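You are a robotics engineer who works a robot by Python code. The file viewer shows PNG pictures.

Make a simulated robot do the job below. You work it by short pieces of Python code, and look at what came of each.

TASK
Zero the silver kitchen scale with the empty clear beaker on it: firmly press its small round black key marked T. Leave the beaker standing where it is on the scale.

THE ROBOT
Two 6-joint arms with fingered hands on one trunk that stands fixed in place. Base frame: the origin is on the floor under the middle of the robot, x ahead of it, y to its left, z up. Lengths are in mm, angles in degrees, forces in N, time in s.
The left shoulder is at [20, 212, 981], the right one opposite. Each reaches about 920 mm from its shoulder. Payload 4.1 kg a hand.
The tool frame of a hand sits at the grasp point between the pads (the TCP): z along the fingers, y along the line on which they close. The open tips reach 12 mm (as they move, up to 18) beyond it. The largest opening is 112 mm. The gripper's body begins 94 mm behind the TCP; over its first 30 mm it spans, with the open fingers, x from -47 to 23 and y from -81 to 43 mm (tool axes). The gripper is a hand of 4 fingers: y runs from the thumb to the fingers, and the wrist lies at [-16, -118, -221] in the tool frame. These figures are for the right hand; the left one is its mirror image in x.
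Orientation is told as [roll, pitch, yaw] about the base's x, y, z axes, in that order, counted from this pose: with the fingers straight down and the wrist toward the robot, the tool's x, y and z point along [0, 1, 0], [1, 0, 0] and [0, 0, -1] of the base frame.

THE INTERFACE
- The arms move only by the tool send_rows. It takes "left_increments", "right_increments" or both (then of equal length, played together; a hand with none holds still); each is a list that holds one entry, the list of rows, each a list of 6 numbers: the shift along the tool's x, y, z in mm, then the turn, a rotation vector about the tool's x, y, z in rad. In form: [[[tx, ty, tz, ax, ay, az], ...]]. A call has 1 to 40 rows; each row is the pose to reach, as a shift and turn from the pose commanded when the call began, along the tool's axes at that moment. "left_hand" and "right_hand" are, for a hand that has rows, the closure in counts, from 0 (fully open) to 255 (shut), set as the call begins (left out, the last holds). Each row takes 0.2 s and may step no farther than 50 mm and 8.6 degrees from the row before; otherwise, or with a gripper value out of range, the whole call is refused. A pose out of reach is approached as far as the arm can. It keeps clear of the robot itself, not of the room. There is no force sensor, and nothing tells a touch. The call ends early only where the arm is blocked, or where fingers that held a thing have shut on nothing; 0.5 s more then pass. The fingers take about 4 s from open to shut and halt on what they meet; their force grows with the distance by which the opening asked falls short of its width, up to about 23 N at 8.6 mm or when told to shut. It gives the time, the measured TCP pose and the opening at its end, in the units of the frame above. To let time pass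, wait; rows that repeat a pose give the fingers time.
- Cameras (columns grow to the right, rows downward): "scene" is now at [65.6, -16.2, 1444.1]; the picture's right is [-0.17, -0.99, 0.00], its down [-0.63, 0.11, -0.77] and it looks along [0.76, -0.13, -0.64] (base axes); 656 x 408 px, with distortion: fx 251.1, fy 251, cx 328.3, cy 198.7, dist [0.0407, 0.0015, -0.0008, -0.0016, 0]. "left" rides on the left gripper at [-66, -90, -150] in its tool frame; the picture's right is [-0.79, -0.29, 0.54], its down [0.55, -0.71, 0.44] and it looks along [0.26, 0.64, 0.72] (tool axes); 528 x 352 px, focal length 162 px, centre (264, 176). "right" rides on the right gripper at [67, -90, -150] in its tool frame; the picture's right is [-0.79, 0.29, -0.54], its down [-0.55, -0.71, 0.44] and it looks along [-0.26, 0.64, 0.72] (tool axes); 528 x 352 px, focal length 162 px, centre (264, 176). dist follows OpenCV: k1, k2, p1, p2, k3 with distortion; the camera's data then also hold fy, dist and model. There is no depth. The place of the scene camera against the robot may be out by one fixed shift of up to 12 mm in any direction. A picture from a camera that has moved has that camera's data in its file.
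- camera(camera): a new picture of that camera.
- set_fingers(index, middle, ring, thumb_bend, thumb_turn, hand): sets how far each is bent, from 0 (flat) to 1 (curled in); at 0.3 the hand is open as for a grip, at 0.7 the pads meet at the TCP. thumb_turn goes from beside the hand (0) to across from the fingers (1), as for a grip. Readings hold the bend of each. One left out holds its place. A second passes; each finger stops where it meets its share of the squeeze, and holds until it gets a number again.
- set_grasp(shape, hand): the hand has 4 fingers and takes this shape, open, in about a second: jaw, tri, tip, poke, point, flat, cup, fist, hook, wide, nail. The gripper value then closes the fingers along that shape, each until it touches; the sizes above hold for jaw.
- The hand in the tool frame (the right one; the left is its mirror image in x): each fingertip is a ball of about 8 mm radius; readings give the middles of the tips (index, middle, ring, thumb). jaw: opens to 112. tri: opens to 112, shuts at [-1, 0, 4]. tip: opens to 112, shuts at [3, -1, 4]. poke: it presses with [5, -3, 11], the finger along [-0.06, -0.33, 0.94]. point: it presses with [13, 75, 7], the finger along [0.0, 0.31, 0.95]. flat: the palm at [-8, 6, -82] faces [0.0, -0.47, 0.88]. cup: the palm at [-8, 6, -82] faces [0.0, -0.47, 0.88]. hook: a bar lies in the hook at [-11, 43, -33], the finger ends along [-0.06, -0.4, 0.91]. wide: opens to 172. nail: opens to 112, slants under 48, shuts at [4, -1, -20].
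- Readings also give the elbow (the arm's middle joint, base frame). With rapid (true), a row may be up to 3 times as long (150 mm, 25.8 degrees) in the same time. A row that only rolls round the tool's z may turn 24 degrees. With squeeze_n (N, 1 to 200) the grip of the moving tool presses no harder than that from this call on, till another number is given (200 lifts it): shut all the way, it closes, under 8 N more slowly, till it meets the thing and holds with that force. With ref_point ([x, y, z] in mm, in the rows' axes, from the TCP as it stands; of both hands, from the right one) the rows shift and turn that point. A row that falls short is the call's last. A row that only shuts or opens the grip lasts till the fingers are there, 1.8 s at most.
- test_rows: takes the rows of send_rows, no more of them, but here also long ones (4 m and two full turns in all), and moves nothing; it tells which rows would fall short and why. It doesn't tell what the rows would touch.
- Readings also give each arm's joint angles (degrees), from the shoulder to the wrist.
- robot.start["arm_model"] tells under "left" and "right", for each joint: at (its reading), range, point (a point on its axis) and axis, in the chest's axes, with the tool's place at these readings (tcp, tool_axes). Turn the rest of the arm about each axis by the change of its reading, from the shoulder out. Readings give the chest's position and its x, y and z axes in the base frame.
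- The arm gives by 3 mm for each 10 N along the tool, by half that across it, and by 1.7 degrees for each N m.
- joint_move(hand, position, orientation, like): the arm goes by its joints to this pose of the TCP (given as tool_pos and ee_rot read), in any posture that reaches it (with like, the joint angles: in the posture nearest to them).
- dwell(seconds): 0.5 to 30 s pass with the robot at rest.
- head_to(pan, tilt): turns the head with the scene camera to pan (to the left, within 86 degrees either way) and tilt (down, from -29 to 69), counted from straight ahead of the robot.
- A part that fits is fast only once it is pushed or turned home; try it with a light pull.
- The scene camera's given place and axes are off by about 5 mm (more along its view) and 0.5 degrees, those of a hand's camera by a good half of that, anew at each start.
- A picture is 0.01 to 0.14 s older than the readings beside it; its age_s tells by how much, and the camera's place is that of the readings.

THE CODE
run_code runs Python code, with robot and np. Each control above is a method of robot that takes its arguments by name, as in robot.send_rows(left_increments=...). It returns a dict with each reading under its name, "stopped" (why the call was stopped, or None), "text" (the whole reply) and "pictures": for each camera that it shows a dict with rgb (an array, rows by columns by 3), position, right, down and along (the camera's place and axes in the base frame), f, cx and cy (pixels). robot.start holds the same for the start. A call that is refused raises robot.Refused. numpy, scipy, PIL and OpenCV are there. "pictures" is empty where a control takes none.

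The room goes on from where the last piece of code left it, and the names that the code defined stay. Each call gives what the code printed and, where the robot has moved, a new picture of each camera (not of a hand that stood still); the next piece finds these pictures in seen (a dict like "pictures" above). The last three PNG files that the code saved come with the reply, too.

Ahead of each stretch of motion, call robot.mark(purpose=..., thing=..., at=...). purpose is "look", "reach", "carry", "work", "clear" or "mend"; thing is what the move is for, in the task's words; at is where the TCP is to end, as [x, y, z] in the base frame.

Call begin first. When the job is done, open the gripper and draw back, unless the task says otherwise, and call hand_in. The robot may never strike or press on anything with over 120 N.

Request:
begin()

```text
The code runs in /workdir/runs/start0.
time_s: 0.0
left_tool_pos: [406.9, 221.5, 1162.9]
left_ee_rot: [0.0, 0.0, -0.1]
left_gripper_width: 111.5
left_shape: jaw
left_bend: [0.3, 0.3, 0.3, 0.3, 0.97]
left_fingertips: [[-12.1, 62.3, 3.7], [10.6, 63.2, 2.9], [34.0, 63.8, 0.6], [0.4, -64.2, 1.7]]
left_joint angles: [-32.2, -6.0, 0.0, 108.6, -40.2, 58.8, 41.2]
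left_elbow: [16.2, 341.8, 1331.4]
right_tool_pos: [528.7, -273.1, 1102.5]
right_ee_rot: [0.0, 0.0, 0.0]
right_gripper_width: 111.7
right_shape: jaw
right_bend: [0.3, 0.3, 0.3, 0.3, 0.97]
right_fingertips: [[12.2, 63.3, 4.8], [-11.4, 64.0, 3.3], [-34.6, 63.8, 0.3], [0.2, -64.5, 1.3]]
right_joint angles: [-14.1, 9.9, 0.0, 96.9, -35.9, 44.6, 26.8]
right_elbow: [118.1, -313.1, 1327.5]
chest position: [-0.3, 0.8, 980.7]
chest axes: [[1.0, 0.0, 0.0], [0.0, 1.0, 0.0], [0.0, 0.0, 1.0]]
head pan, tilt: [-9.6, 39.9]
at 0 s; pictures: scene, right, left
```

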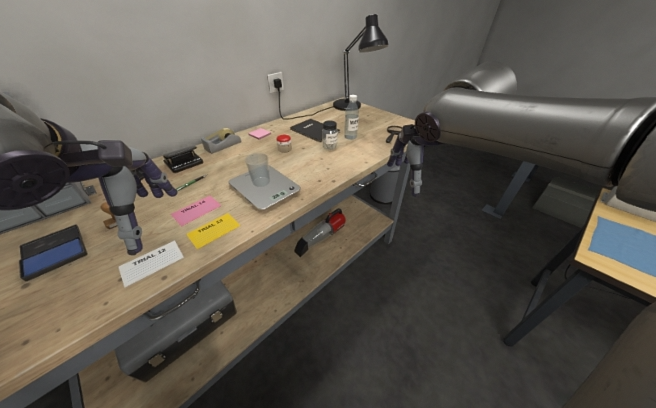

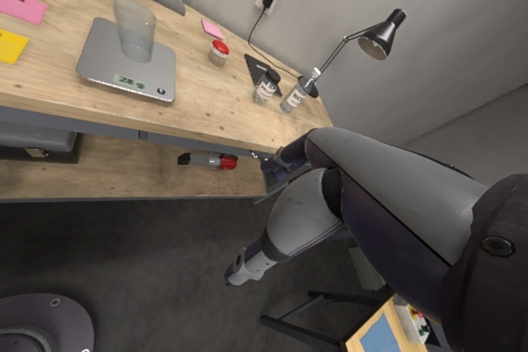

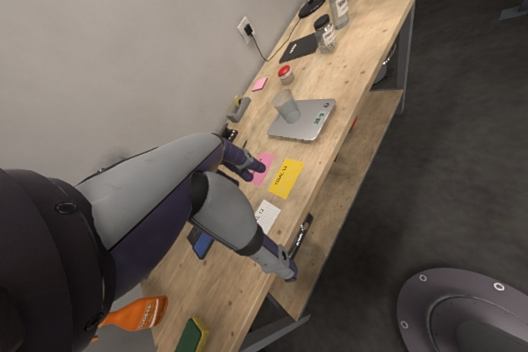

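```python
from PIL import Image
import cv2
P=robot.start['pictures']
for k,v in P.items():
    print(k,{a:b for a,b in v.items() if a!='rgb'})
def crop(p,box,s,name):
    im=Image.fromarray(p['rgb']).crop(box)
    im.resize((im.width*s,im.height*s),Image.BICUBIC).save(name)
crop(P['scene'],(215,140,325,225),9,'a.png')
crop(P['right'],(65,0,195,120),8,'b.png')
crop(P['left'],(255,75,355,155),9,'c.png')
print(robot.start['arm_model'])
```

```text
scene {'position': array([  65.6,  -16.2, 1444.1]), 'right': array([-0.1672, -0.9859,  0.    ]), 'down': array([-0.6323,  0.1072, -0.7673]), 'along': array([ 0.7565, -0.1283, -0.6413]), 'f': 251.1, 'cx': 328.3, 'cy': 198.7, 'fy': 251.0, 'dist': array([ 0.0407,  0.0015, -0.0008, -0.0016,  0.    ]), 'model': 'radial', 'age_s': 0.035}
right {'position': array([ 439.2, -206.7, 1254.2]), 'right': array([ 0.2855, -0.7923,  0.5392]), 'down': array([-0.7104, -0.5525, -0.4358]), 'along': array([ 0.6433, -0.2586, -0.7206]), 'f': 162.5, 'cx': 264.0, 'cy': 176.0, 'age_s': 0.023}
left {'position': array([ 317.1,  154.7, 1311.3]), 'right': array([-0.2873, -0.7922, -0.5383]), 'down': array([-0.7088,  0.5539, -0.4369]), 'along': array([ 0.6443,  0.256 , -0.7207]), 'f': 162.5, 'cx': 264.0, 'cy': 176.0, 'age_s': 0.048}
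{'left': {'at': [-32.23, -6.01, 0.0, 108.57, -40.22, 58.84, 41.19], 'range': [[-129.0, 129.0], [-84.0, 118.0], [0.0, 0.0], [2.0, 147.0], [-164.0, 164.0], [-115.0, 115.0], [-172.0, 172.0]], 'point': [[20.0, 156.6, -151.4], [20.0, 211.9, 0.0], [10.1, 255.9, 102.2], [17.6, 341.6, 350.8], [98.5, 299.2, 383.2], [289.0, 238.6, 403.1], [331.1, 238.6, 347.2]], 'axis': [[0.0, 0.3429, 0.9394], [0.5333, 0.7946, -0.2901], [0.0, 0.0, 0.0], [0.5333, 0.7946, -0.2901], [-0.8257, 0.5636, 0.0257], [0.526, 0.7525, 0.3963], [-0.6018, 0.0001, 0.7987]], 'slides': [False, False, False, False, False, False, False], 'tcp': [407.2, 222.1, 181.7], 'tool_axes': [[0.0, 1.0, -0.0001], [1.0, 0.0, 0.0], [0.0, -0.0001, -1.0]]}, 'right': {'at': [-14.05, 9.89, 0.0, 96.86, -35.88, 44.64, 26.83], 'range': [[-129.0, 129.0], [-84.0, 118.0], [0.0, 0.0], [2.0, 147.0], [-164.0, 164.0], [-115.0, 115.0], [-172.0, 172.0]], 'point': [[20.0, -156.6, -151.4], [20.0, -211.9, 0.0], [38.6, -245.3, 104.9], [116.7, -312.8, 346.9], [210.3, -293.8, 363.3], [410.3, -289.1, 343.9], [452.4, -289.1, 288.0]], 'axis': [[0.0, 0.3429, -0.9394], [-0.2428, 0.9113, 0.3326], [0.0, 0.0, 0.0], [-0.2428, 0.9113, 0.3326], [0.929, 0.3172, -0.1909], [-0.3605, 0.8923, -0.2717], [0.6019, 0.0, -0.7986]], 'slides': [False, False, False, False, False, False, False], 'tcp': [528.5, -272.6, 122.5], 'tool_axes': [[0.0, 1.0, 0.0], [1.0, 0.0, 0.0], [0.0, 0.0, -1.0]]}}
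at 0 s; pictures: a.png, b.png, c.png
```

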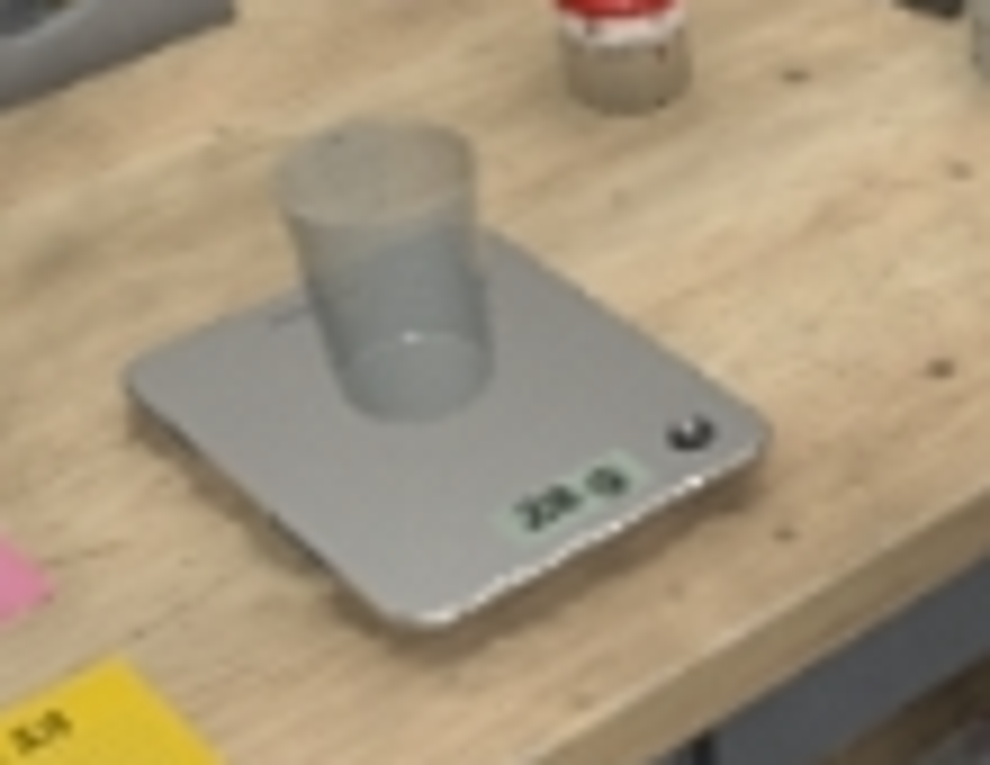

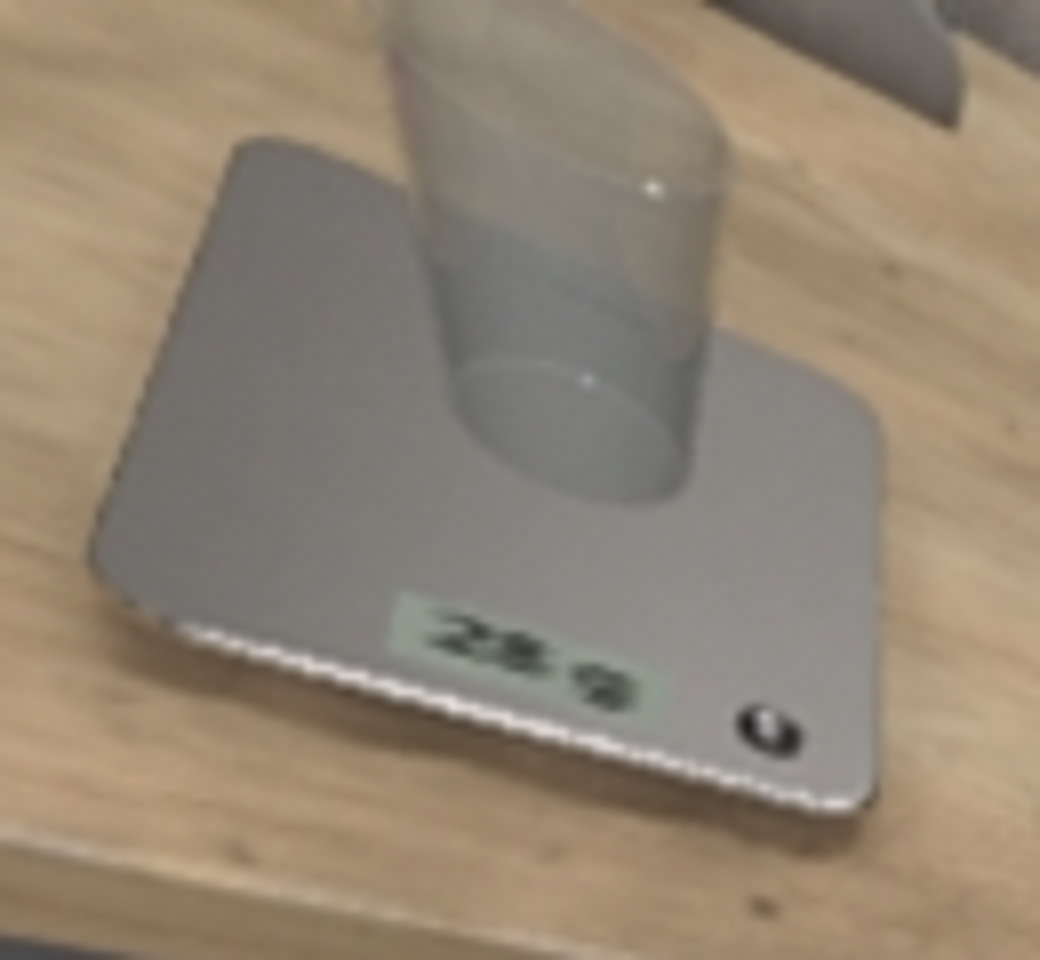

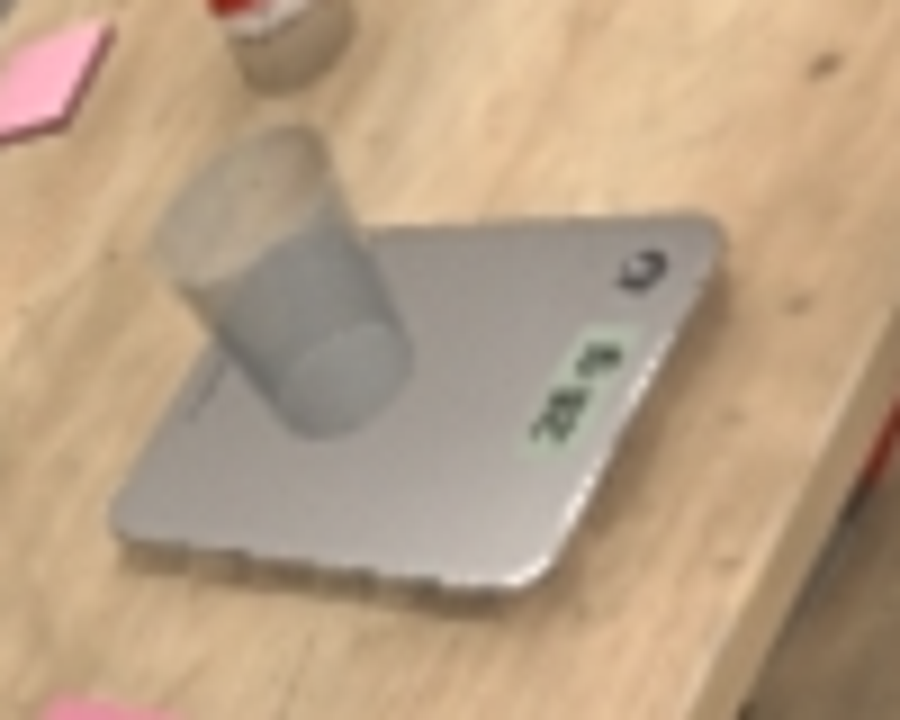

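```python
def ray(p,u,v):
    if 'dist' in p:
        K=np.array([[p['f'],0,p['cx']],[0,p['fy'],p['cy']],[0,0,1]])
        x,y=cv2.undistortPoints(np.array([[[u,v]]],float),K,np.array(p['dist'])).ravel()
    else:
        x=(u-p['cx'])/p['f'];y=(v-p['cy'])/p['f']
    d=p['along']+x*p['right']+y*p['down']
    return np.array(p['position'],float),d/np.linalg.norm(d)
def tri(rs):
    A=0;b=0
    for o,d in rs:
        M=np.eye(3)-np.outer(d,d);A=A+M;b=b+M@o
    X=np.linalg.solve(A,b)
    return X,[round(float(np.linalg.norm(np.cross(X-o,d))),1) for o,d in rs]
def proj(p,X):
    q=np.array(X)-p['position'];x=q@p['right']/(q@p['along']);y=q@p['down']/(q@p['along'])
    if 'dist' in p:
        k1,k2,p1,p2,k3=p['dist'];r2=x*x+y*y;s=1+k1*r2+k2*r2*r2+k3*r2**3
        x,y=x*s+2*p1*x*y+p2*(r2+2*x*x),y*s+p1*(r2+2*y*y)+2*p2*x*y
    return np.array([p['cx']+p['f']*x,p['cy']+p.get('fy',p['f'])*y])
def S(x,y):return ray(P['scene'],215+x/9,140+y/9)
def R_(x,y):return ray(P['right'],65+x/8,y/8)
def L(x,y):return ray(P['left'],255+x/9,75+y/9)
np.set_printoptions(precision=1,suppress=True)
pts={'key':[S(690,433),R_(770,730),L(643,271)],
'disp':[S(571,497),R_(530,660),L(578,394)],
'bbase':[S(416,377),R_(575,432),L(345,380)],
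'knot':[S(938,369),L(823,65)],
'knot2':[S(783,533),R_(763,908),L(797,302)],
'cFL':[S(420,625),R_(95,575),L(530,588)],
'cFR':[S(768,437),R_(868,803),L(720,220)],
'cBL':[S(125,378),R_(245,142),L(112,530)],
'btop':[S(377,170),L(245,205)]}
for k,v in pts.items():
    print(k,tri(v), tri(v[1:]) if len(v)==3 else '')
```

```text
key (array([763.7,  -1.4, 922.4]), [6.7, 5.8, 2.9]) (array([764.9,   1.6, 923.9]), [3.0, 3.0])
disp (array([730.4,  43.8, 923.6]), [6.8, 5.6, 3.1]) (array([731.7,  47.1, 924.8]), [2.8, 2.8])
bbase (array([816.8, 100.9, 924. ]), [6.5, 6.0, 2.6]) (array([818.6, 103.5, 925.6]), [3.2, 3.2])
knot (array([ 837.1, -112.2,  884.6]), [1.4, 1.4]) 
knot2 (array([722.5, -31.7, 902.8]), [6.9, 5.0, 2.4]) (array([723.2, -28.7, 904.9]), [1.6, 1.6])
cFL (array([669.9,  97.4, 923.8]), [8.6, 8.3, 4.6]) (array([671.5, 101.7, 925.2]), [5.0, 5.0])
cFR (array([765.9, -31.6, 917.4]), [7.3, 7.1, 1.7]) (array([766.6, -29.1, 920.6]), [3.5, 3.5])
cBL (array([833.6, 211.7, 923.6]), [6.0, 5.1, 3.2]) (array([836. , 215.1, 924.1]), [2.8, 2.8])
btop (array([847.6,  99.4, 993.7]), [0.0, 0.0])
at 0 s; pictures: none, as the robot has not moved
```

```python
robot.mark(purpose="reach",thing="T key of the kitchen scale",at=[764,-5,985])
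r=robot.set_grasp(shape="poke",hand="right")
print(r['text'])
```

```text
time_s: 1.6
left_tool_pos: [406.9, 221.5, 1162.9]
left_ee_rot: [0.0, 0.0, -0.1]
left_gripper_width: 111.5
left_shape: jaw
left_bend: [0.3, 0.3, 0.3, 0.3, 0.97]
left_fingertips: [[-12.1, 62.3, 3.7], [10.6, 63.2, 2.9], [34.0, 63.8, 0.6], [0.4, -64.2, 1.7]]
left_joint angles: [-32.2, -6.0, 0.0, 108.6, -40.2, 58.8, 41.2]
left_elbow: [16.2, 341.8, 1331.4]
right_tool_pos: [528.6, -273.1, 1102.5]
right_ee_rot: [0.0, 0.0, 0.0]
right_gripper_width: 0.0
right_shape: poke
right_bend: [0.71, 0.89, 0.89, 1.0, 0.88]
right_fingertips: [[6.1, 0.4, 4.9], [-10.9, -13.6, -31.1], [-26.6, -18.3, -35.9], [16.4, 1.5, -38.5]]
right_joint angles: [-14.1, 9.9, 0.0, 96.9, -35.9, 44.6, 26.8]
right_elbow: [118.1, -313.1, 1327.5]
chest position: [-0.3, 0.8, 980.7]
chest axes: [[1.0, 0.0, 0.0], [0.0, 1.0, 0.0], [0.0, 0.0, 1.0]]
head pan, tilt: [-9.6, 39.9]
at 2 s; pictures: scene, right
```

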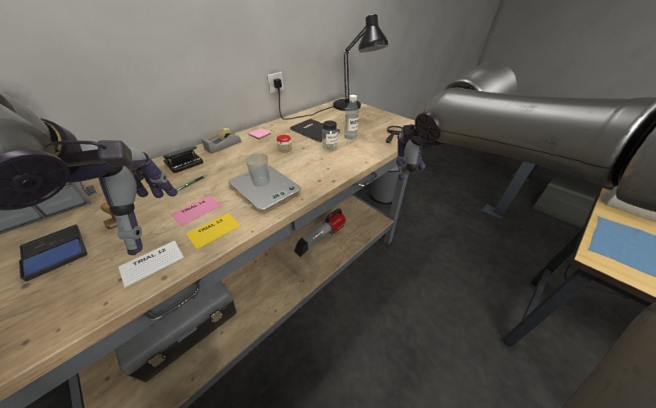

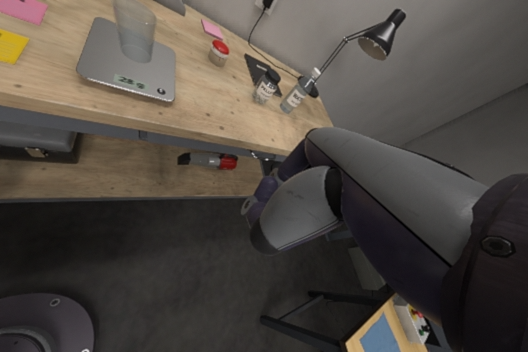

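```python
from scipy.spatial.transform import Rotation as Rot
R0=np.array([[0,1,0],[1,0,0],[0,0,-1.]]).T
def Rof(rpy): return Rot.from_euler('xyz',rpy,degrees=True).as_matrix()@R0
tipT=np.array([5.8,-0.1,4.4])
fd=np.array([-0.06,-0.33,0.94])
Rg=Rof([0,-17,28]);print((Rg@fd*100))
key=np.array([764.5,0.5,923.])
cur_p=np.array(r['right_tool_pos']);cur_R=Rof(r['right_ee_rot'])
goal=key+[0,0,45+8]-Rg@tipT
print(goal)
def rows_to(p0,Ra,p1,Rb,n,ctrl=None):
    rv=Rot.from_matrix(Ra.T@Rb).as_rotvec();out=[]
    for i in range(1,n+1):
        t=i/n;s=t*t*(3-2*t)
        p=p0+(p1-p0)*s if ctrl is None else (1-s)**2*p0+2*s*(1-s)*ctrl+s*s*p1
        out.append([float(a) for a in np.r_[Ra.T@(p-p0),rv*s]])
    return out
rows=rows_to(cur_p,cur_R,goal,Rg,16,ctrl=np.array([goal[0]-50,goal[1]-60,1085]))
print(np.linalg.norm(np.diff(np.array(rows)[:,:3],axis=0),axis=1))
print(robot.test_rows(right_increments=[rows])['text'])
print(proj(seen['right'],cur_p+cur_R@tipT),proj(seen['scene'],cur_p+cur_R@tipT))
crop(seen['right'],(220,140,340,260),8,'a.png')
crop(seen['scene'],(380,125,445,190),12,'b.png')
```

```text
[ -0.8  -7.2 -99.5]
[766.2  -5.2 980.2]
[17.5 26.4 32.8 36.8 38.6 38.4 36.7 33.9 30.3 26.4 22.2 17.8 13.3  8.4
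  2.9]
every row is in reach
right fingertips at the last pose, as now bent (base frame): [[765.0, 2.0, 977.0], [751.0, -25.0, 1006.0], [754.0, -42.0, 1010.0], [749.0, 5.0, 1018.0]]
[254.6 209.3] [399.2 176.1]
at 2 s; pictures: scene, a.png, b.png
```

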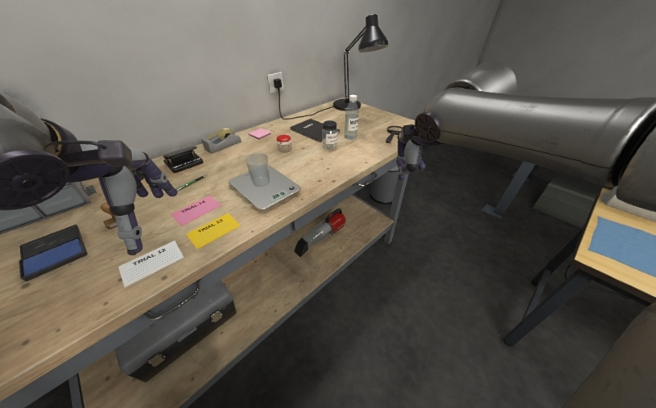

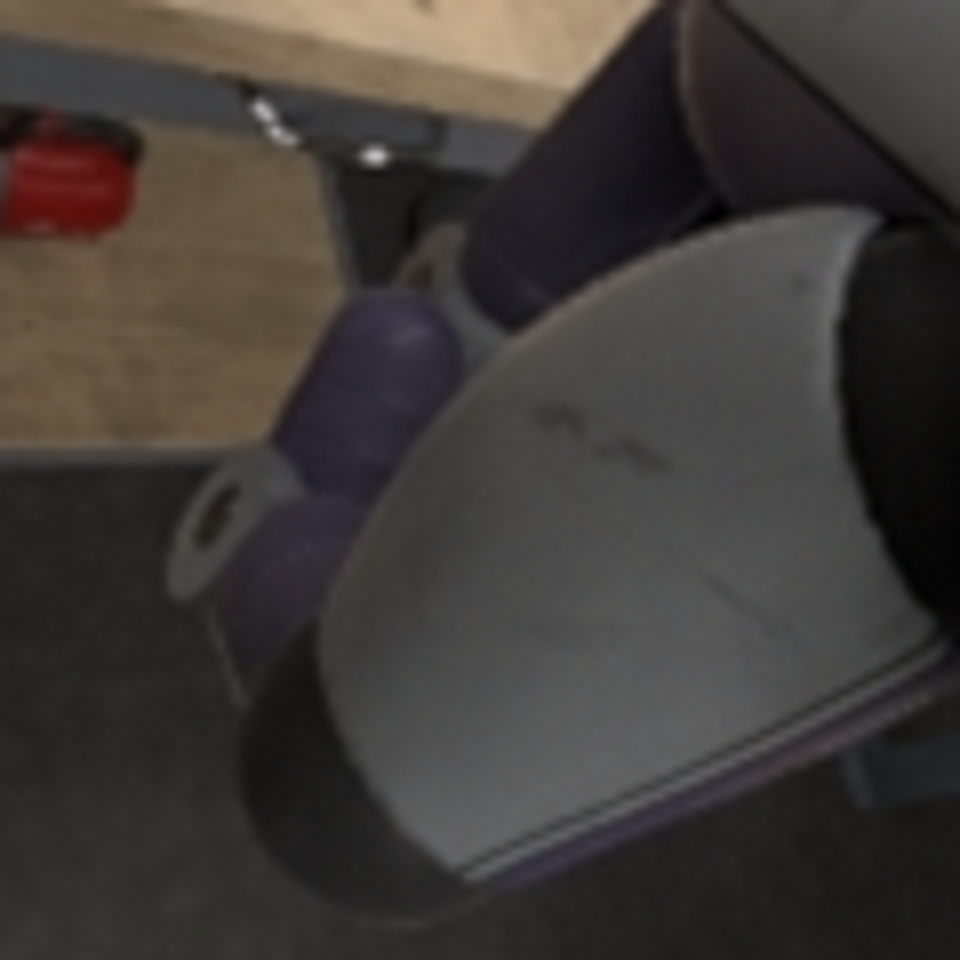

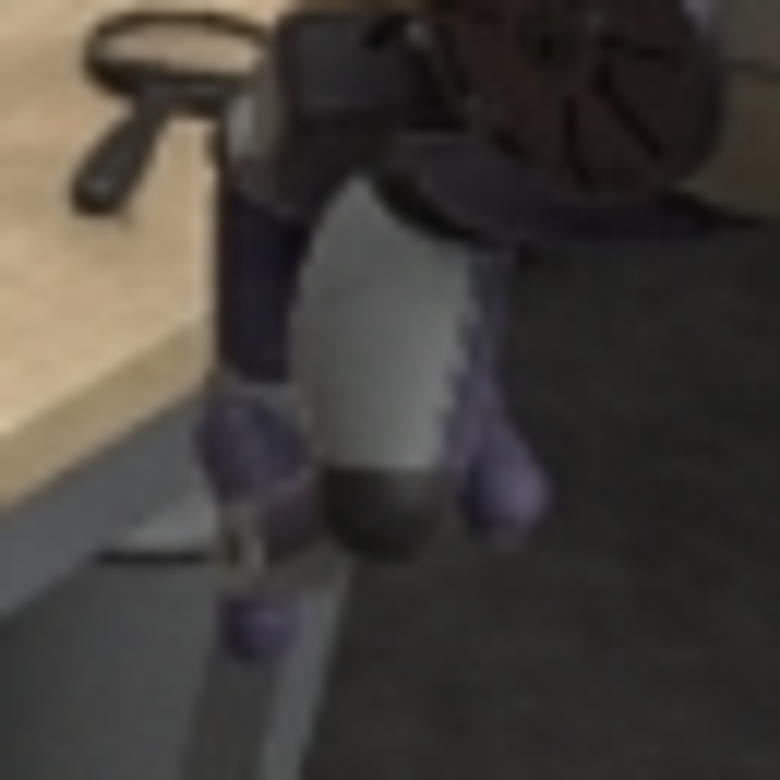

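```python
P1=dict(seen)
X,e=tri([ray(P1['scene'],380+385/12-2.4,125+490/12-1),ray(P1['right'],220+380/8,140+780/8)])
print('thumb knuckle',cur_R.T@(X-cur_p),e, Rg@(cur_R.T@(X-cur_p)-tipT))
robot.mark(purpose="reach",thing="T key of the kitchen scale",at=[float(a) for a in goal])
r=robot.send_rows(right_increments=[rows])
print(r['text'])
```

```text
thumb knuckle [ 14.5 -48.9 -58.5] [0.1, 0.1] [-61.5 -22.8  45.9]
time_s: 5.2
left_tool_pos: [406.9, 221.5, 1162.9]
left_ee_rot: [0.0, 0.0, -0.1]
left_gripper_width: 111.5
left_shape: jaw
left_bend: [0.3, 0.3, 0.3, 0.3, 0.97]
left_fingertips: [[-12.1, 62.3, 3.7], [10.6, 63.2, 2.9], [34.0, 63.8, 0.6], [0.4, -64.2, 1.7]]
left_joint angles: [-32.2, -6.0, 0.0, 108.6, -40.2, 58.8, 41.2]
left_elbow: [16.2, 341.8, 1331.4]
right_tool_pos: [766.4, -5.3, 980.4]
right_ee_rot: [0.0, -17.0, 27.8]
right_gripper_width: 0.0
right_shape: poke
right_bend: [0.72, 0.91, 0.93, 1.0, 1.0]
right_fingertips: [[6.1, -0.2, 3.0], [-10.7, -15.1, -34.6], [-27.5, -21.5, -45.3], [7.3, -4.1, -45.0]]
right_joint angles: [-20.9, 57.4, 0.0, 51.4, -15.2, 25.3, -4.6]
right_elbow: [331.0, -156.7, 1182.1]
right joints allow a turn about the tool's z of: [0.0, -20.0]
chest position: [-0.3, 0.8, 980.7]
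chest axes: [[1.0, 0.0, 0.0], [0.0, 1.0, 0.0], [0.0, 0.0, 1.0]]
head pan, tilt: [-9.6, 39.9]
at 5 s; pictures: scene, right
```

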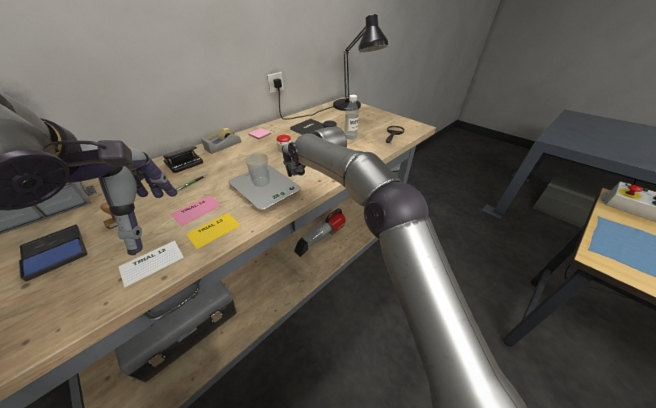

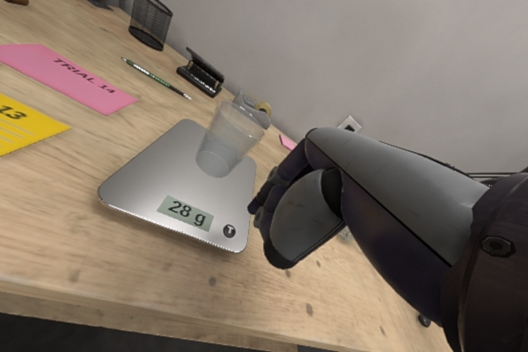

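```python
P2=dict(seen);P2['left']=robot.camera(camera='left')['pictures']['left']
crop(P2['right'],(200,180,280,260),12,'a.png')
crop(P2['scene'],(265,150,320,205),16,'b.png')
crop(P2['left'],(300,70,360,130),16,'c.png')
cur_p=np.array(r['right_tool_pos']);cur_R=Rof(r['right_ee_rot'])
tipT=np.array(r['right_fingertips'][0]);tipB=cur_p+cur_R@tipT
print(tipB)
for k in P2: print(k,proj(P2[k],tipB),proj(P2[k],key),P2[k]['position'])
```

```text
[764.2   0.4 977.5]
scene [287.7 173.7] [289.3 186.9] [  65.6  -16.2 1444.1]
right [254.4 207.5] [230.5 229.5] [ 621.8   -8.9 1098. ]
left [321.7  90.8] [326.3 104.4] [ 317.1  154.7 1311.3]
at 5 s; pictures: a.png, b.png, c.png
```

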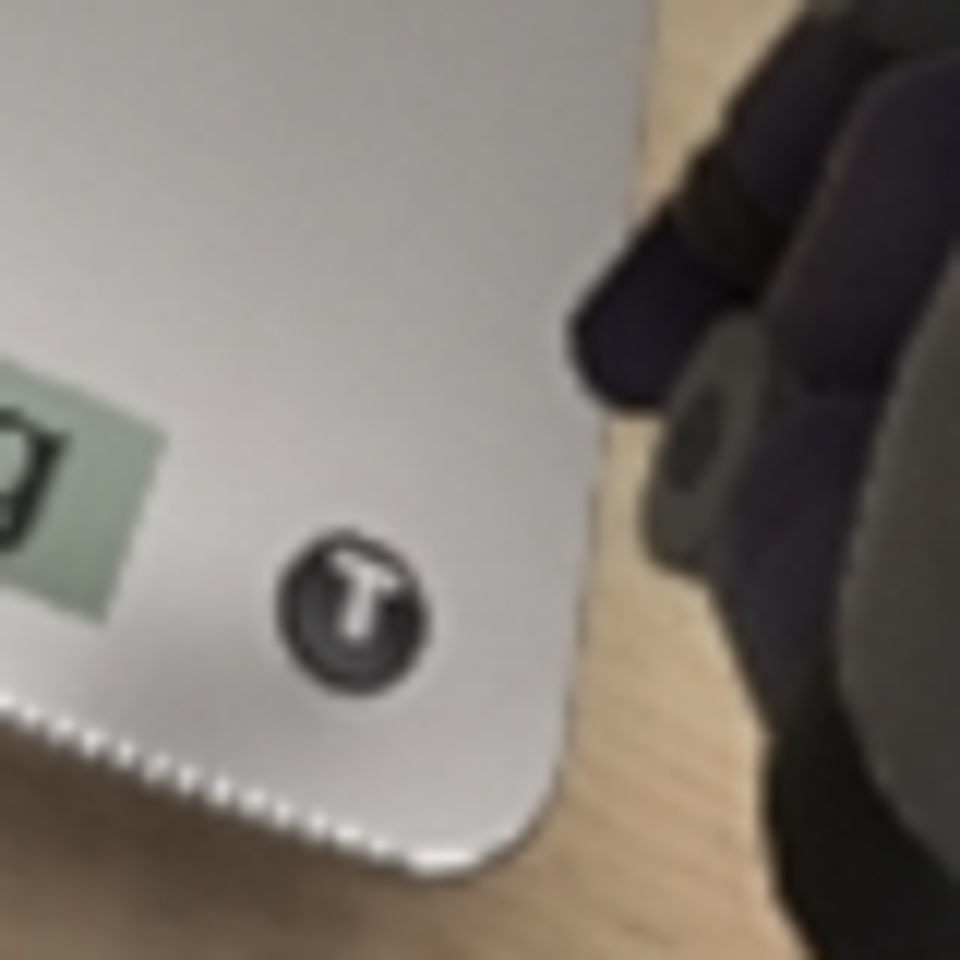

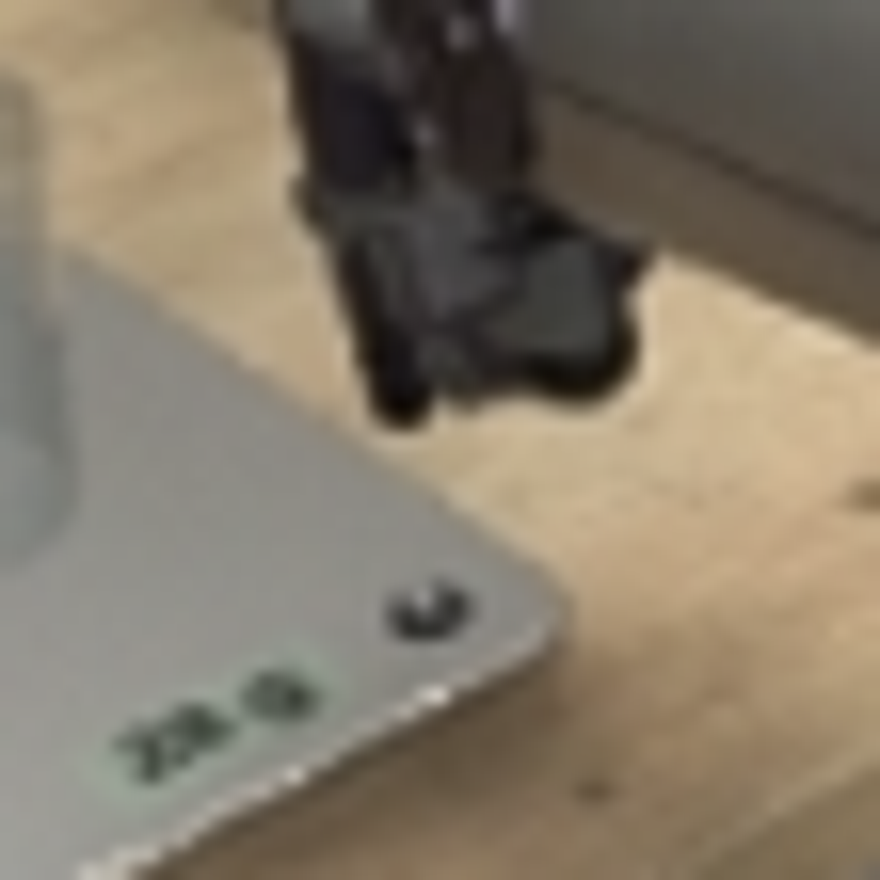

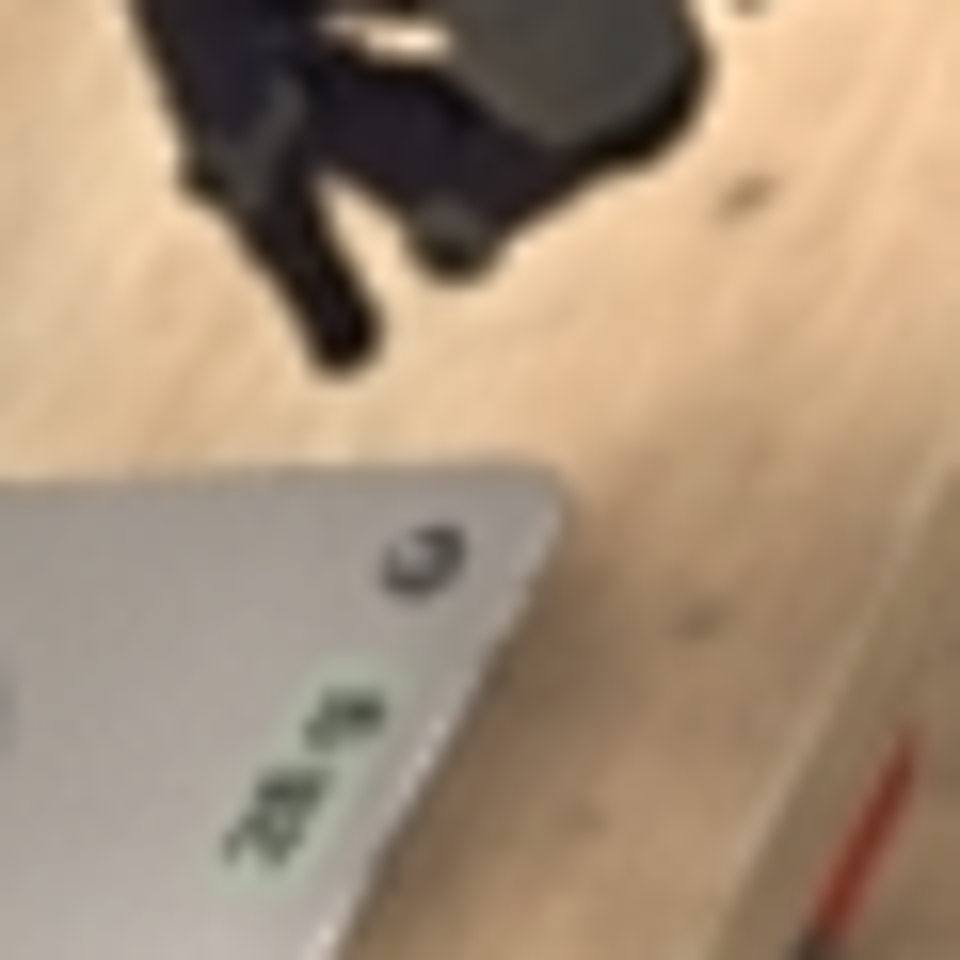

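```python
from scipy.optimize import least_squares
def adj(p,b):
    M=np.array([p['right'],p['down'],p['along']]).T
    M2=M@Rot.from_rotvec(np.radians(b[3:])).as_matrix()
    q=dict(p);q['position']=p['position']+M@b[:3];q['right'],q['down'],q['along']=M2.T
    return q
tip1=np.array([528.6,-273.1,1102.5])+R0@np.array([6.1,0.4,4.9])
obs=[('key','right',P2,(229.5,230.8)),('key','scene',P2,(291.75,188.1)),('key','left',P2,(326.45,105.05)),('key','right',P,(161.25,91.2)),
('tip','right',P2,(253,208.9)),('tip','scene',P2,(290.1,174.6)),('tip','left',P2,(321.4,91.1)),('tip1','scene',P1,(401.7,177.1)),
('disp','scene',P,(215+571/9,140+497/9)),('disp','right',P,(65+530/8,660/8)),('disp','left',P,(255+578/9,75+394/9)),('disp','right',P2,(186.3,212.8)),
('knot','scene',P,(215+783/9,140+533/9)),('knot','right',P,(65+763/8,908/8)),('knot','left',P,(255+797/9,75+302/9)),('knot','right',P2,(224.5,278.5))]
names=['key','tip','tip1','disp','knot'];cams=['scene','right','left']
x0=np.r_[key,tipB,tip1,[731,45,923],[723,-30,903],np.zeros(18)]
def f(x):
    X=dict(zip(names,x[:15].reshape(5,3)));B=dict(zip(cams,x[15:].reshape(3,6)))
    res=[(proj(adj(PP[c],B[c]),X[n])-uv)/(0.35 if n in('key','tip') else 0.7) for n,c,PP,uv in obs]
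    res+=[(X['tip']-tipB)/1.,(X['tip1']-tip1)/1.,B['scene']/[7,7,8,.5,.5,.5],B['right']/[2,2,3,.3,.3,.3],B['left']/[2,2,3,.3,.3,.3]]
    return np.concatenate(res)
s=least_squares(f,x0)
print(s.x[:15].reshape(5,3),s.x[15:].reshape(3,6),s.fun)
C=np.linalg.inv(s.jac.T@s.jac);D=np.zeros((3,33));D[:,:3]=np.eye(3);D[:,3:6]=-np.eye(3)
print('key-tip',D@s.x,np.sqrt(np.diag(D@C@D.T)))
crop(P2['right'],(140,180,260,300),8,'a.png')
```

```text
[[ 768.1   -0.6  919.5]
 [ 763.9    0.1  977.3]
 [ 529.1 -267.  1097.8]
 [ 734.8   45.9  920.1]
 [ 733.3  -35.6  902.4]] [[-3.5  0.3  1.6  0.3 -0.2 -0.1]
 [ 0.3 -0.8  4.9 -0.3  0.1 -0.3]
 [ 0.3 -0.5  0.3  0.1  0.  -0.1]] [ 1.3 -0.  -0.1  0.1 -0.6  0.2 -1.8  1.2  0.7 -0.6 -0.5  0.9  1.1  0.9
  0.   0.3 -0.5  0.3 -1.7  0.2 -0.6  0.3  1.3  0.8  1.6 -2.8  5.  -0.9
 -0.3 -2.9 -4.6 -0.4 -0.3 -0.3 -0.2  0.1 -0.   0.2 -0.5  0.   0.2  0.6
 -0.5 -0.3  0.2 -0.4  1.6 -1.   0.4 -0.9  0.1 -0.2  0.1  0.3  0.1 -0.3]
key-tip [  4.3  -0.7 -57.7] [2.5 0.5 2.5]
at 5 s; pictures: a.png
```

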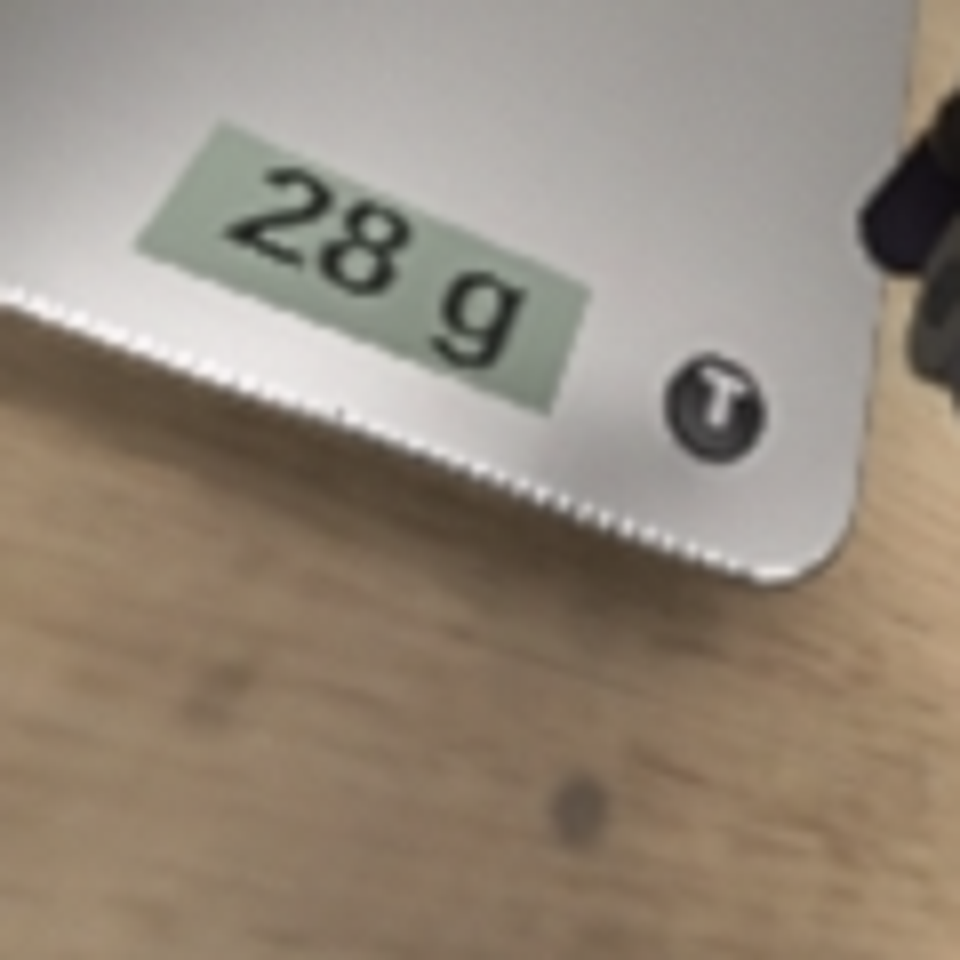

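```python
obs[-1]=('knot','right',P2,(212.5,281.25))
def fit():
    s=least_squares(f,x0)
    print(s.x[:15].reshape(5,3),s.x[15:].reshape(3,6),s.fun)
    C=np.linalg.inv(s.jac.T@s.jac)
    print('key-tip',D@s.x,np.sqrt(np.diag(D@C@D.T)));return s
s=fit()
obs=[o for o in obs if o[0]!='tip1']
s=fit()
```

```text
[[ 765.8   -0.4  921.5]
 [ 763.9    0.1  977.2]
 [ 529.  -267.  1097.6]
 [ 732.9   45.9  921.6]
 [ 723.6  -31.1  902.4]] [[-3.6 -0.7  0.5  0.2 -0.2 -0. ]
 [ 1.  -0.8  4.2 -0.2 -0.1 -0.5]
 [ 0.2 -0.2 -0.1  0.1  0.   0. ]] [-0.2 -0.1  0.1 -0.5 -0.5 -0.6 -0.2  0.7  0.4 -0.4 -0.2  0.5  0.6  0.5
 -0.   0.1 -0.3  0.1 -0.5  0.  -0.5 -0.   0.4  0.4  0.3 -0.3  0.1  0.1
  0.3  0.  -0.2 -0.2 -0.3 -0.3 -0.3  0.  -0.   0.  -0.5 -0.1  0.1  0.3
 -0.5 -0.   0.5 -0.4  1.4 -0.7 -0.3 -1.8  0.1 -0.1 -0.   0.3  0.1  0. ]
key-tip [  1.9  -0.5 -55.7] [2.4 0.5 2.5]
[[ 765.8   -0.4  921.6]
 [ 763.9    0.1  977.2]
 [ 529.  -267.  1097.6]
 [ 732.9   45.9  921.6]
 [ 723.6  -31.1  902.5]] [[-3.6 -1.1  0.3  0.1 -0.2 -0.1]
 [ 1.  -0.8  4.2 -0.2 -0.1 -0.5]
 [ 0.2 -0.3 -0.1  0.1  0.   0. ]] [-0.2 -0.1  0.1 -0.5 -0.5 -0.6 -0.2  0.7  0.4 -0.5 -0.2  0.6  0.6  0.5
 -0.3  0.  -0.5  0.  -0.5 -0.   0.4  0.4  0.3 -0.3  0.1  0.1  0.3  0.
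 -0.2 -0.2 -0.3 -0.3 -0.3  0.   0.   0.  -0.5 -0.2  0.   0.3 -0.5 -0.1
  0.5 -0.4  1.4 -0.7 -0.3 -1.8  0.1 -0.1 -0.   0.3  0.1  0. ]
key-tip [  1.9  -0.5 -55.7] [2.4 0.5 2.5]
at 5 s; pictures: none, as the robot has not moved
```

```python
hover_p=cur_p.copy();Rc=cur_R.copy()
dz=[4,13,24,34,41,45,48,50,52,54]
rows=[[float(a) for a in np.r_[Rc.T@np.array([1.6*min(1,d/34),-0.5*min(1,d/34),-d]),0,0,0]] for d in dz]
cmd=hover_p+[1.6,-0.5,-54]
robot.mark(purpose="work",thing="T key of the kitchen scale",at=[float(a) for a in cmd])
r=robot.send_rows(right_increments=[rows])
print(cmd,r['stopped']);print('\n'.join(l for l in r['text'].split('\n') if not l.startswith('left')))
p=np.array(r['right_tool_pos']);print('tip',p+Rof(r['right_ee_rot'])@np.array(r['right_fingertips'][0]))
P3={k:robot.camera(camera=k)['pictures'][k] for k in cams}
crop(P3['right'],(170,150,290,250),8,'a.png')
crop(P3['scene'],(265,150,320,205),16,'b.png')
crop(P3['left'],(300,70,360,130),16,'c.png')
```

```text
[768.   -5.8 926.4] None
time_s: 7.6
right_tool_pos: [767.7, -4.5, 929.2]
right_ee_rot: [0.1, -17.4, 27.9]
right_gripper_width: 0.0
right_shape: poke
right_bend: [0.71, 0.91, 0.93, 1.0, 1.0]
right_fingertips: [[6.4, 2.8, 4.2], [-10.7, -15.1, -34.6], [-27.5, -21.5, -45.3], [7.3, -4.1, -45.0]]
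right_joint angles: [-19.2, 59.0, 0.0, 58.8, -18.8, 16.0, -1.5]
right_elbow: [341.0, -162.7, 1171.9]
right joints allow a turn about the tool's z of: [0.0, 0.0]
chest position: [-0.4, 0.8, 980.7]
chest axes: [[1.0, 0.0001, 0.0001], [-0.0001, 1.0, 0.0], [-0.0001, 0.0, 1.0]]
head pan, tilt: [-9.6, 39.9]
tip [768.2   3.  926. ]
at 8 s; pictures: scene, right, a.png, b.png, c.png
```

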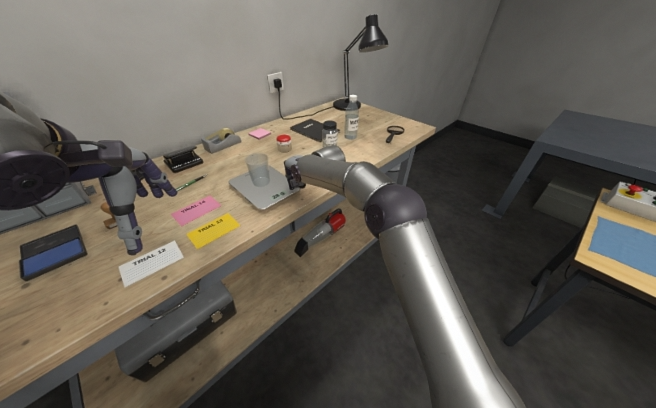

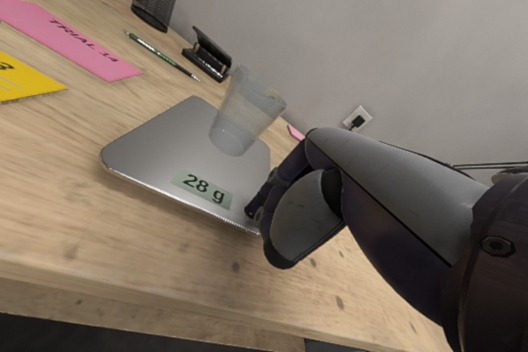

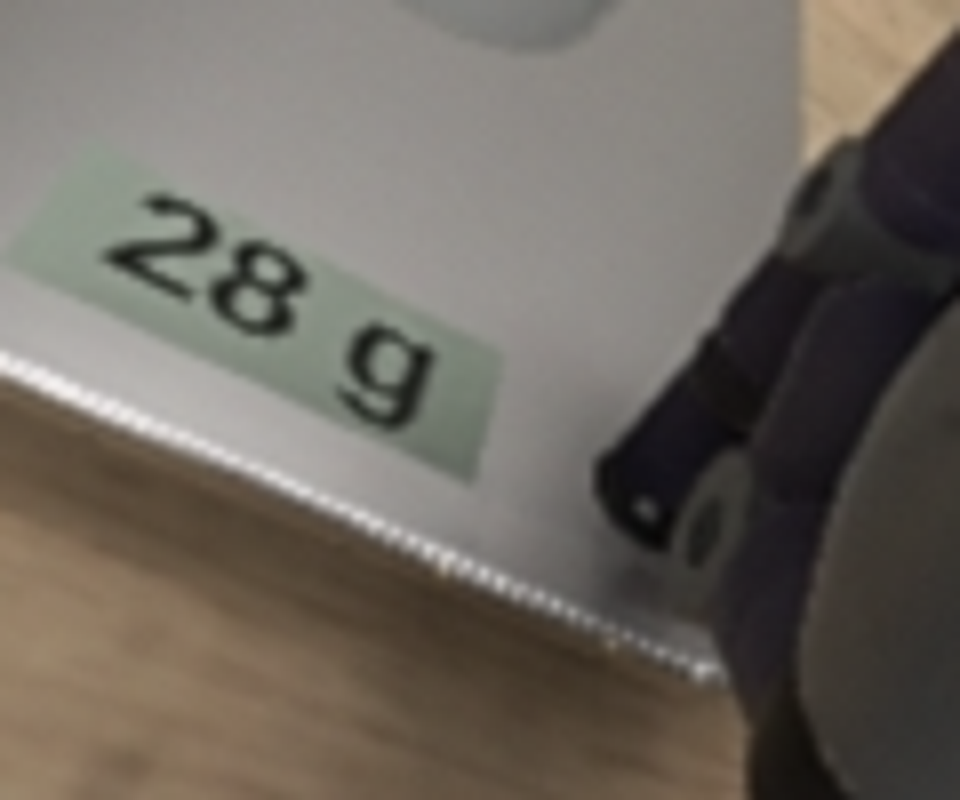

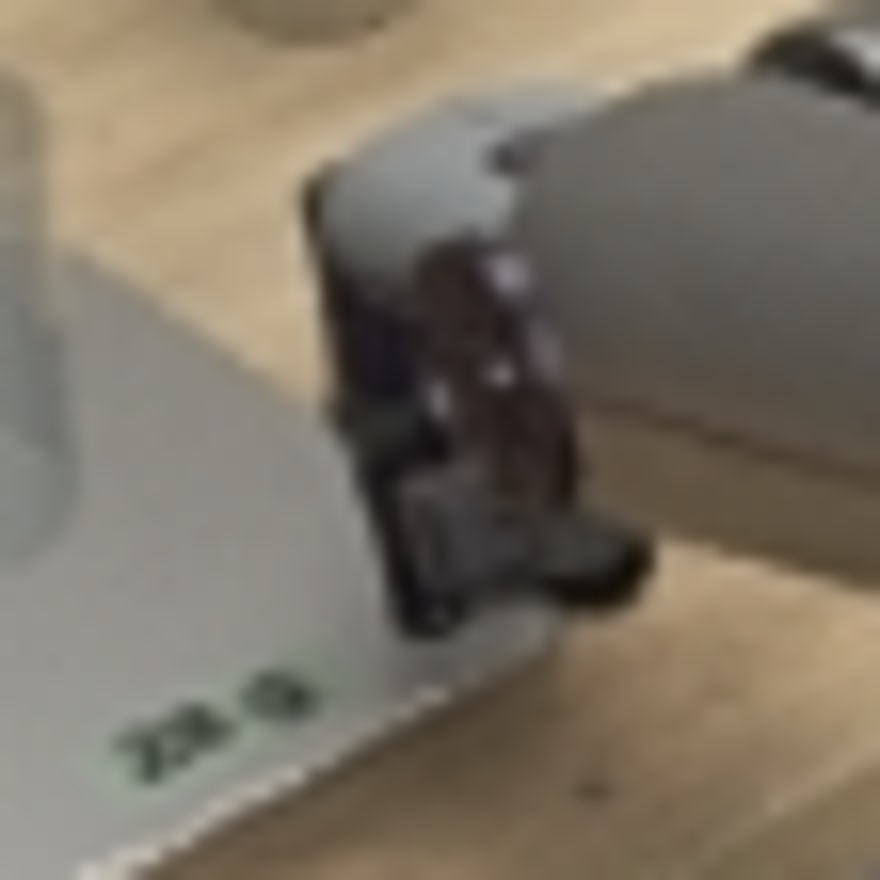

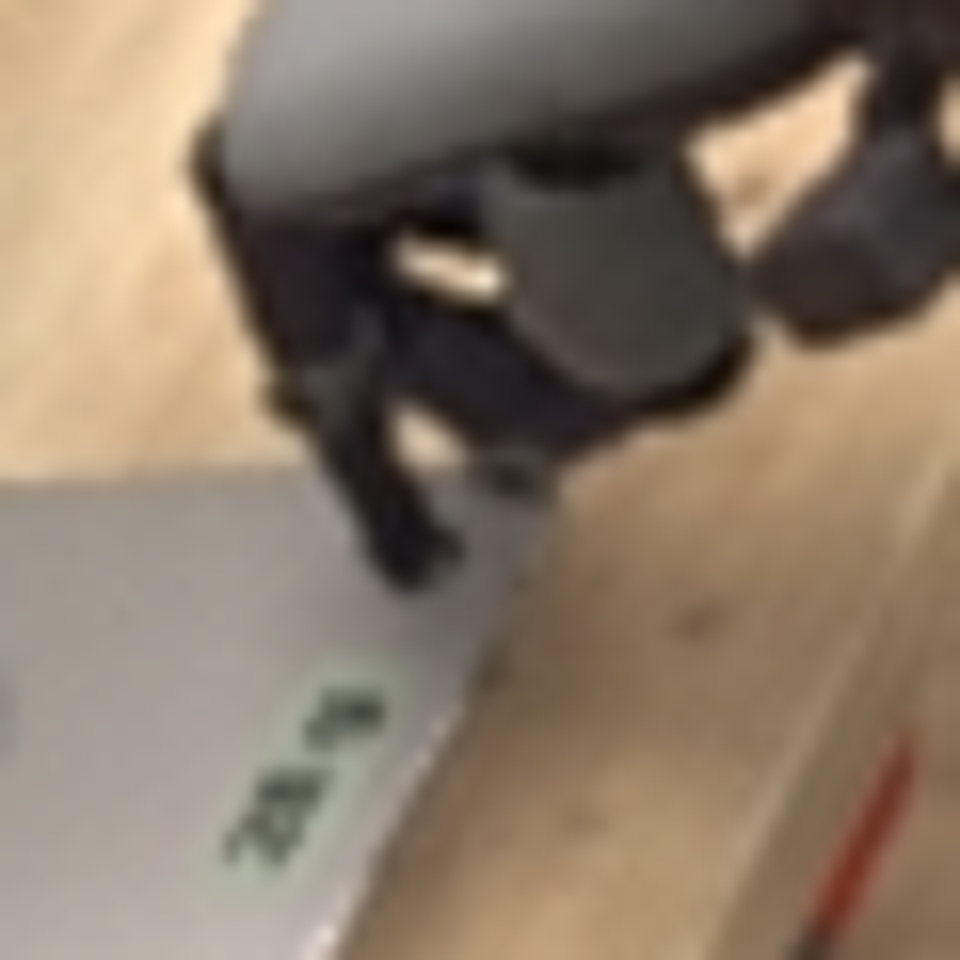

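```python
B=dict(zip(cams,s.x[15:].reshape(3,6)));K=s.x[:3]
def big(p,box,sc,g=0.5):
    im=Image.fromarray((255*(p['rgb']/255.)**g).astype(np.uint8)).crop(box)
    return np.array(im.resize((im.width*sc,im.height*sc),Image.BICUBIC))
box=(235,160,290,230)
a=big(P2['right'],box,13);b=big(P3['right'],box,13)
for t in np.linspace(0,6.28,24):
    uv=(proj(adj(P3['right'],B['right']),K+8.5*np.array([np.cos(t),np.sin(t),0]))-box[:2])*13
    cv2.circle(b,tuple(int(q) for q in uv),2,(255,0,0),-1)
Image.fromarray(np.hstack([a,b])).save('a.png')
for c2,c3 in [((140+592/8,180+290/8),(170+503/8,150+355/8)),((140+550/8,180+416/8),(170+476/8,150+487/8))]:
    print(tri([ray(adj(P2['right'],B['right']),*c2),ray(adj(P3['right'],B['right']),*c3)]))
```

```text
(array([762.6,  27.5, 918.2]), [0.6, 0.6])
(array([744.4,  14. , 917.2]), [0.2, 0.2])
at 8 s; pictures: a.png
```

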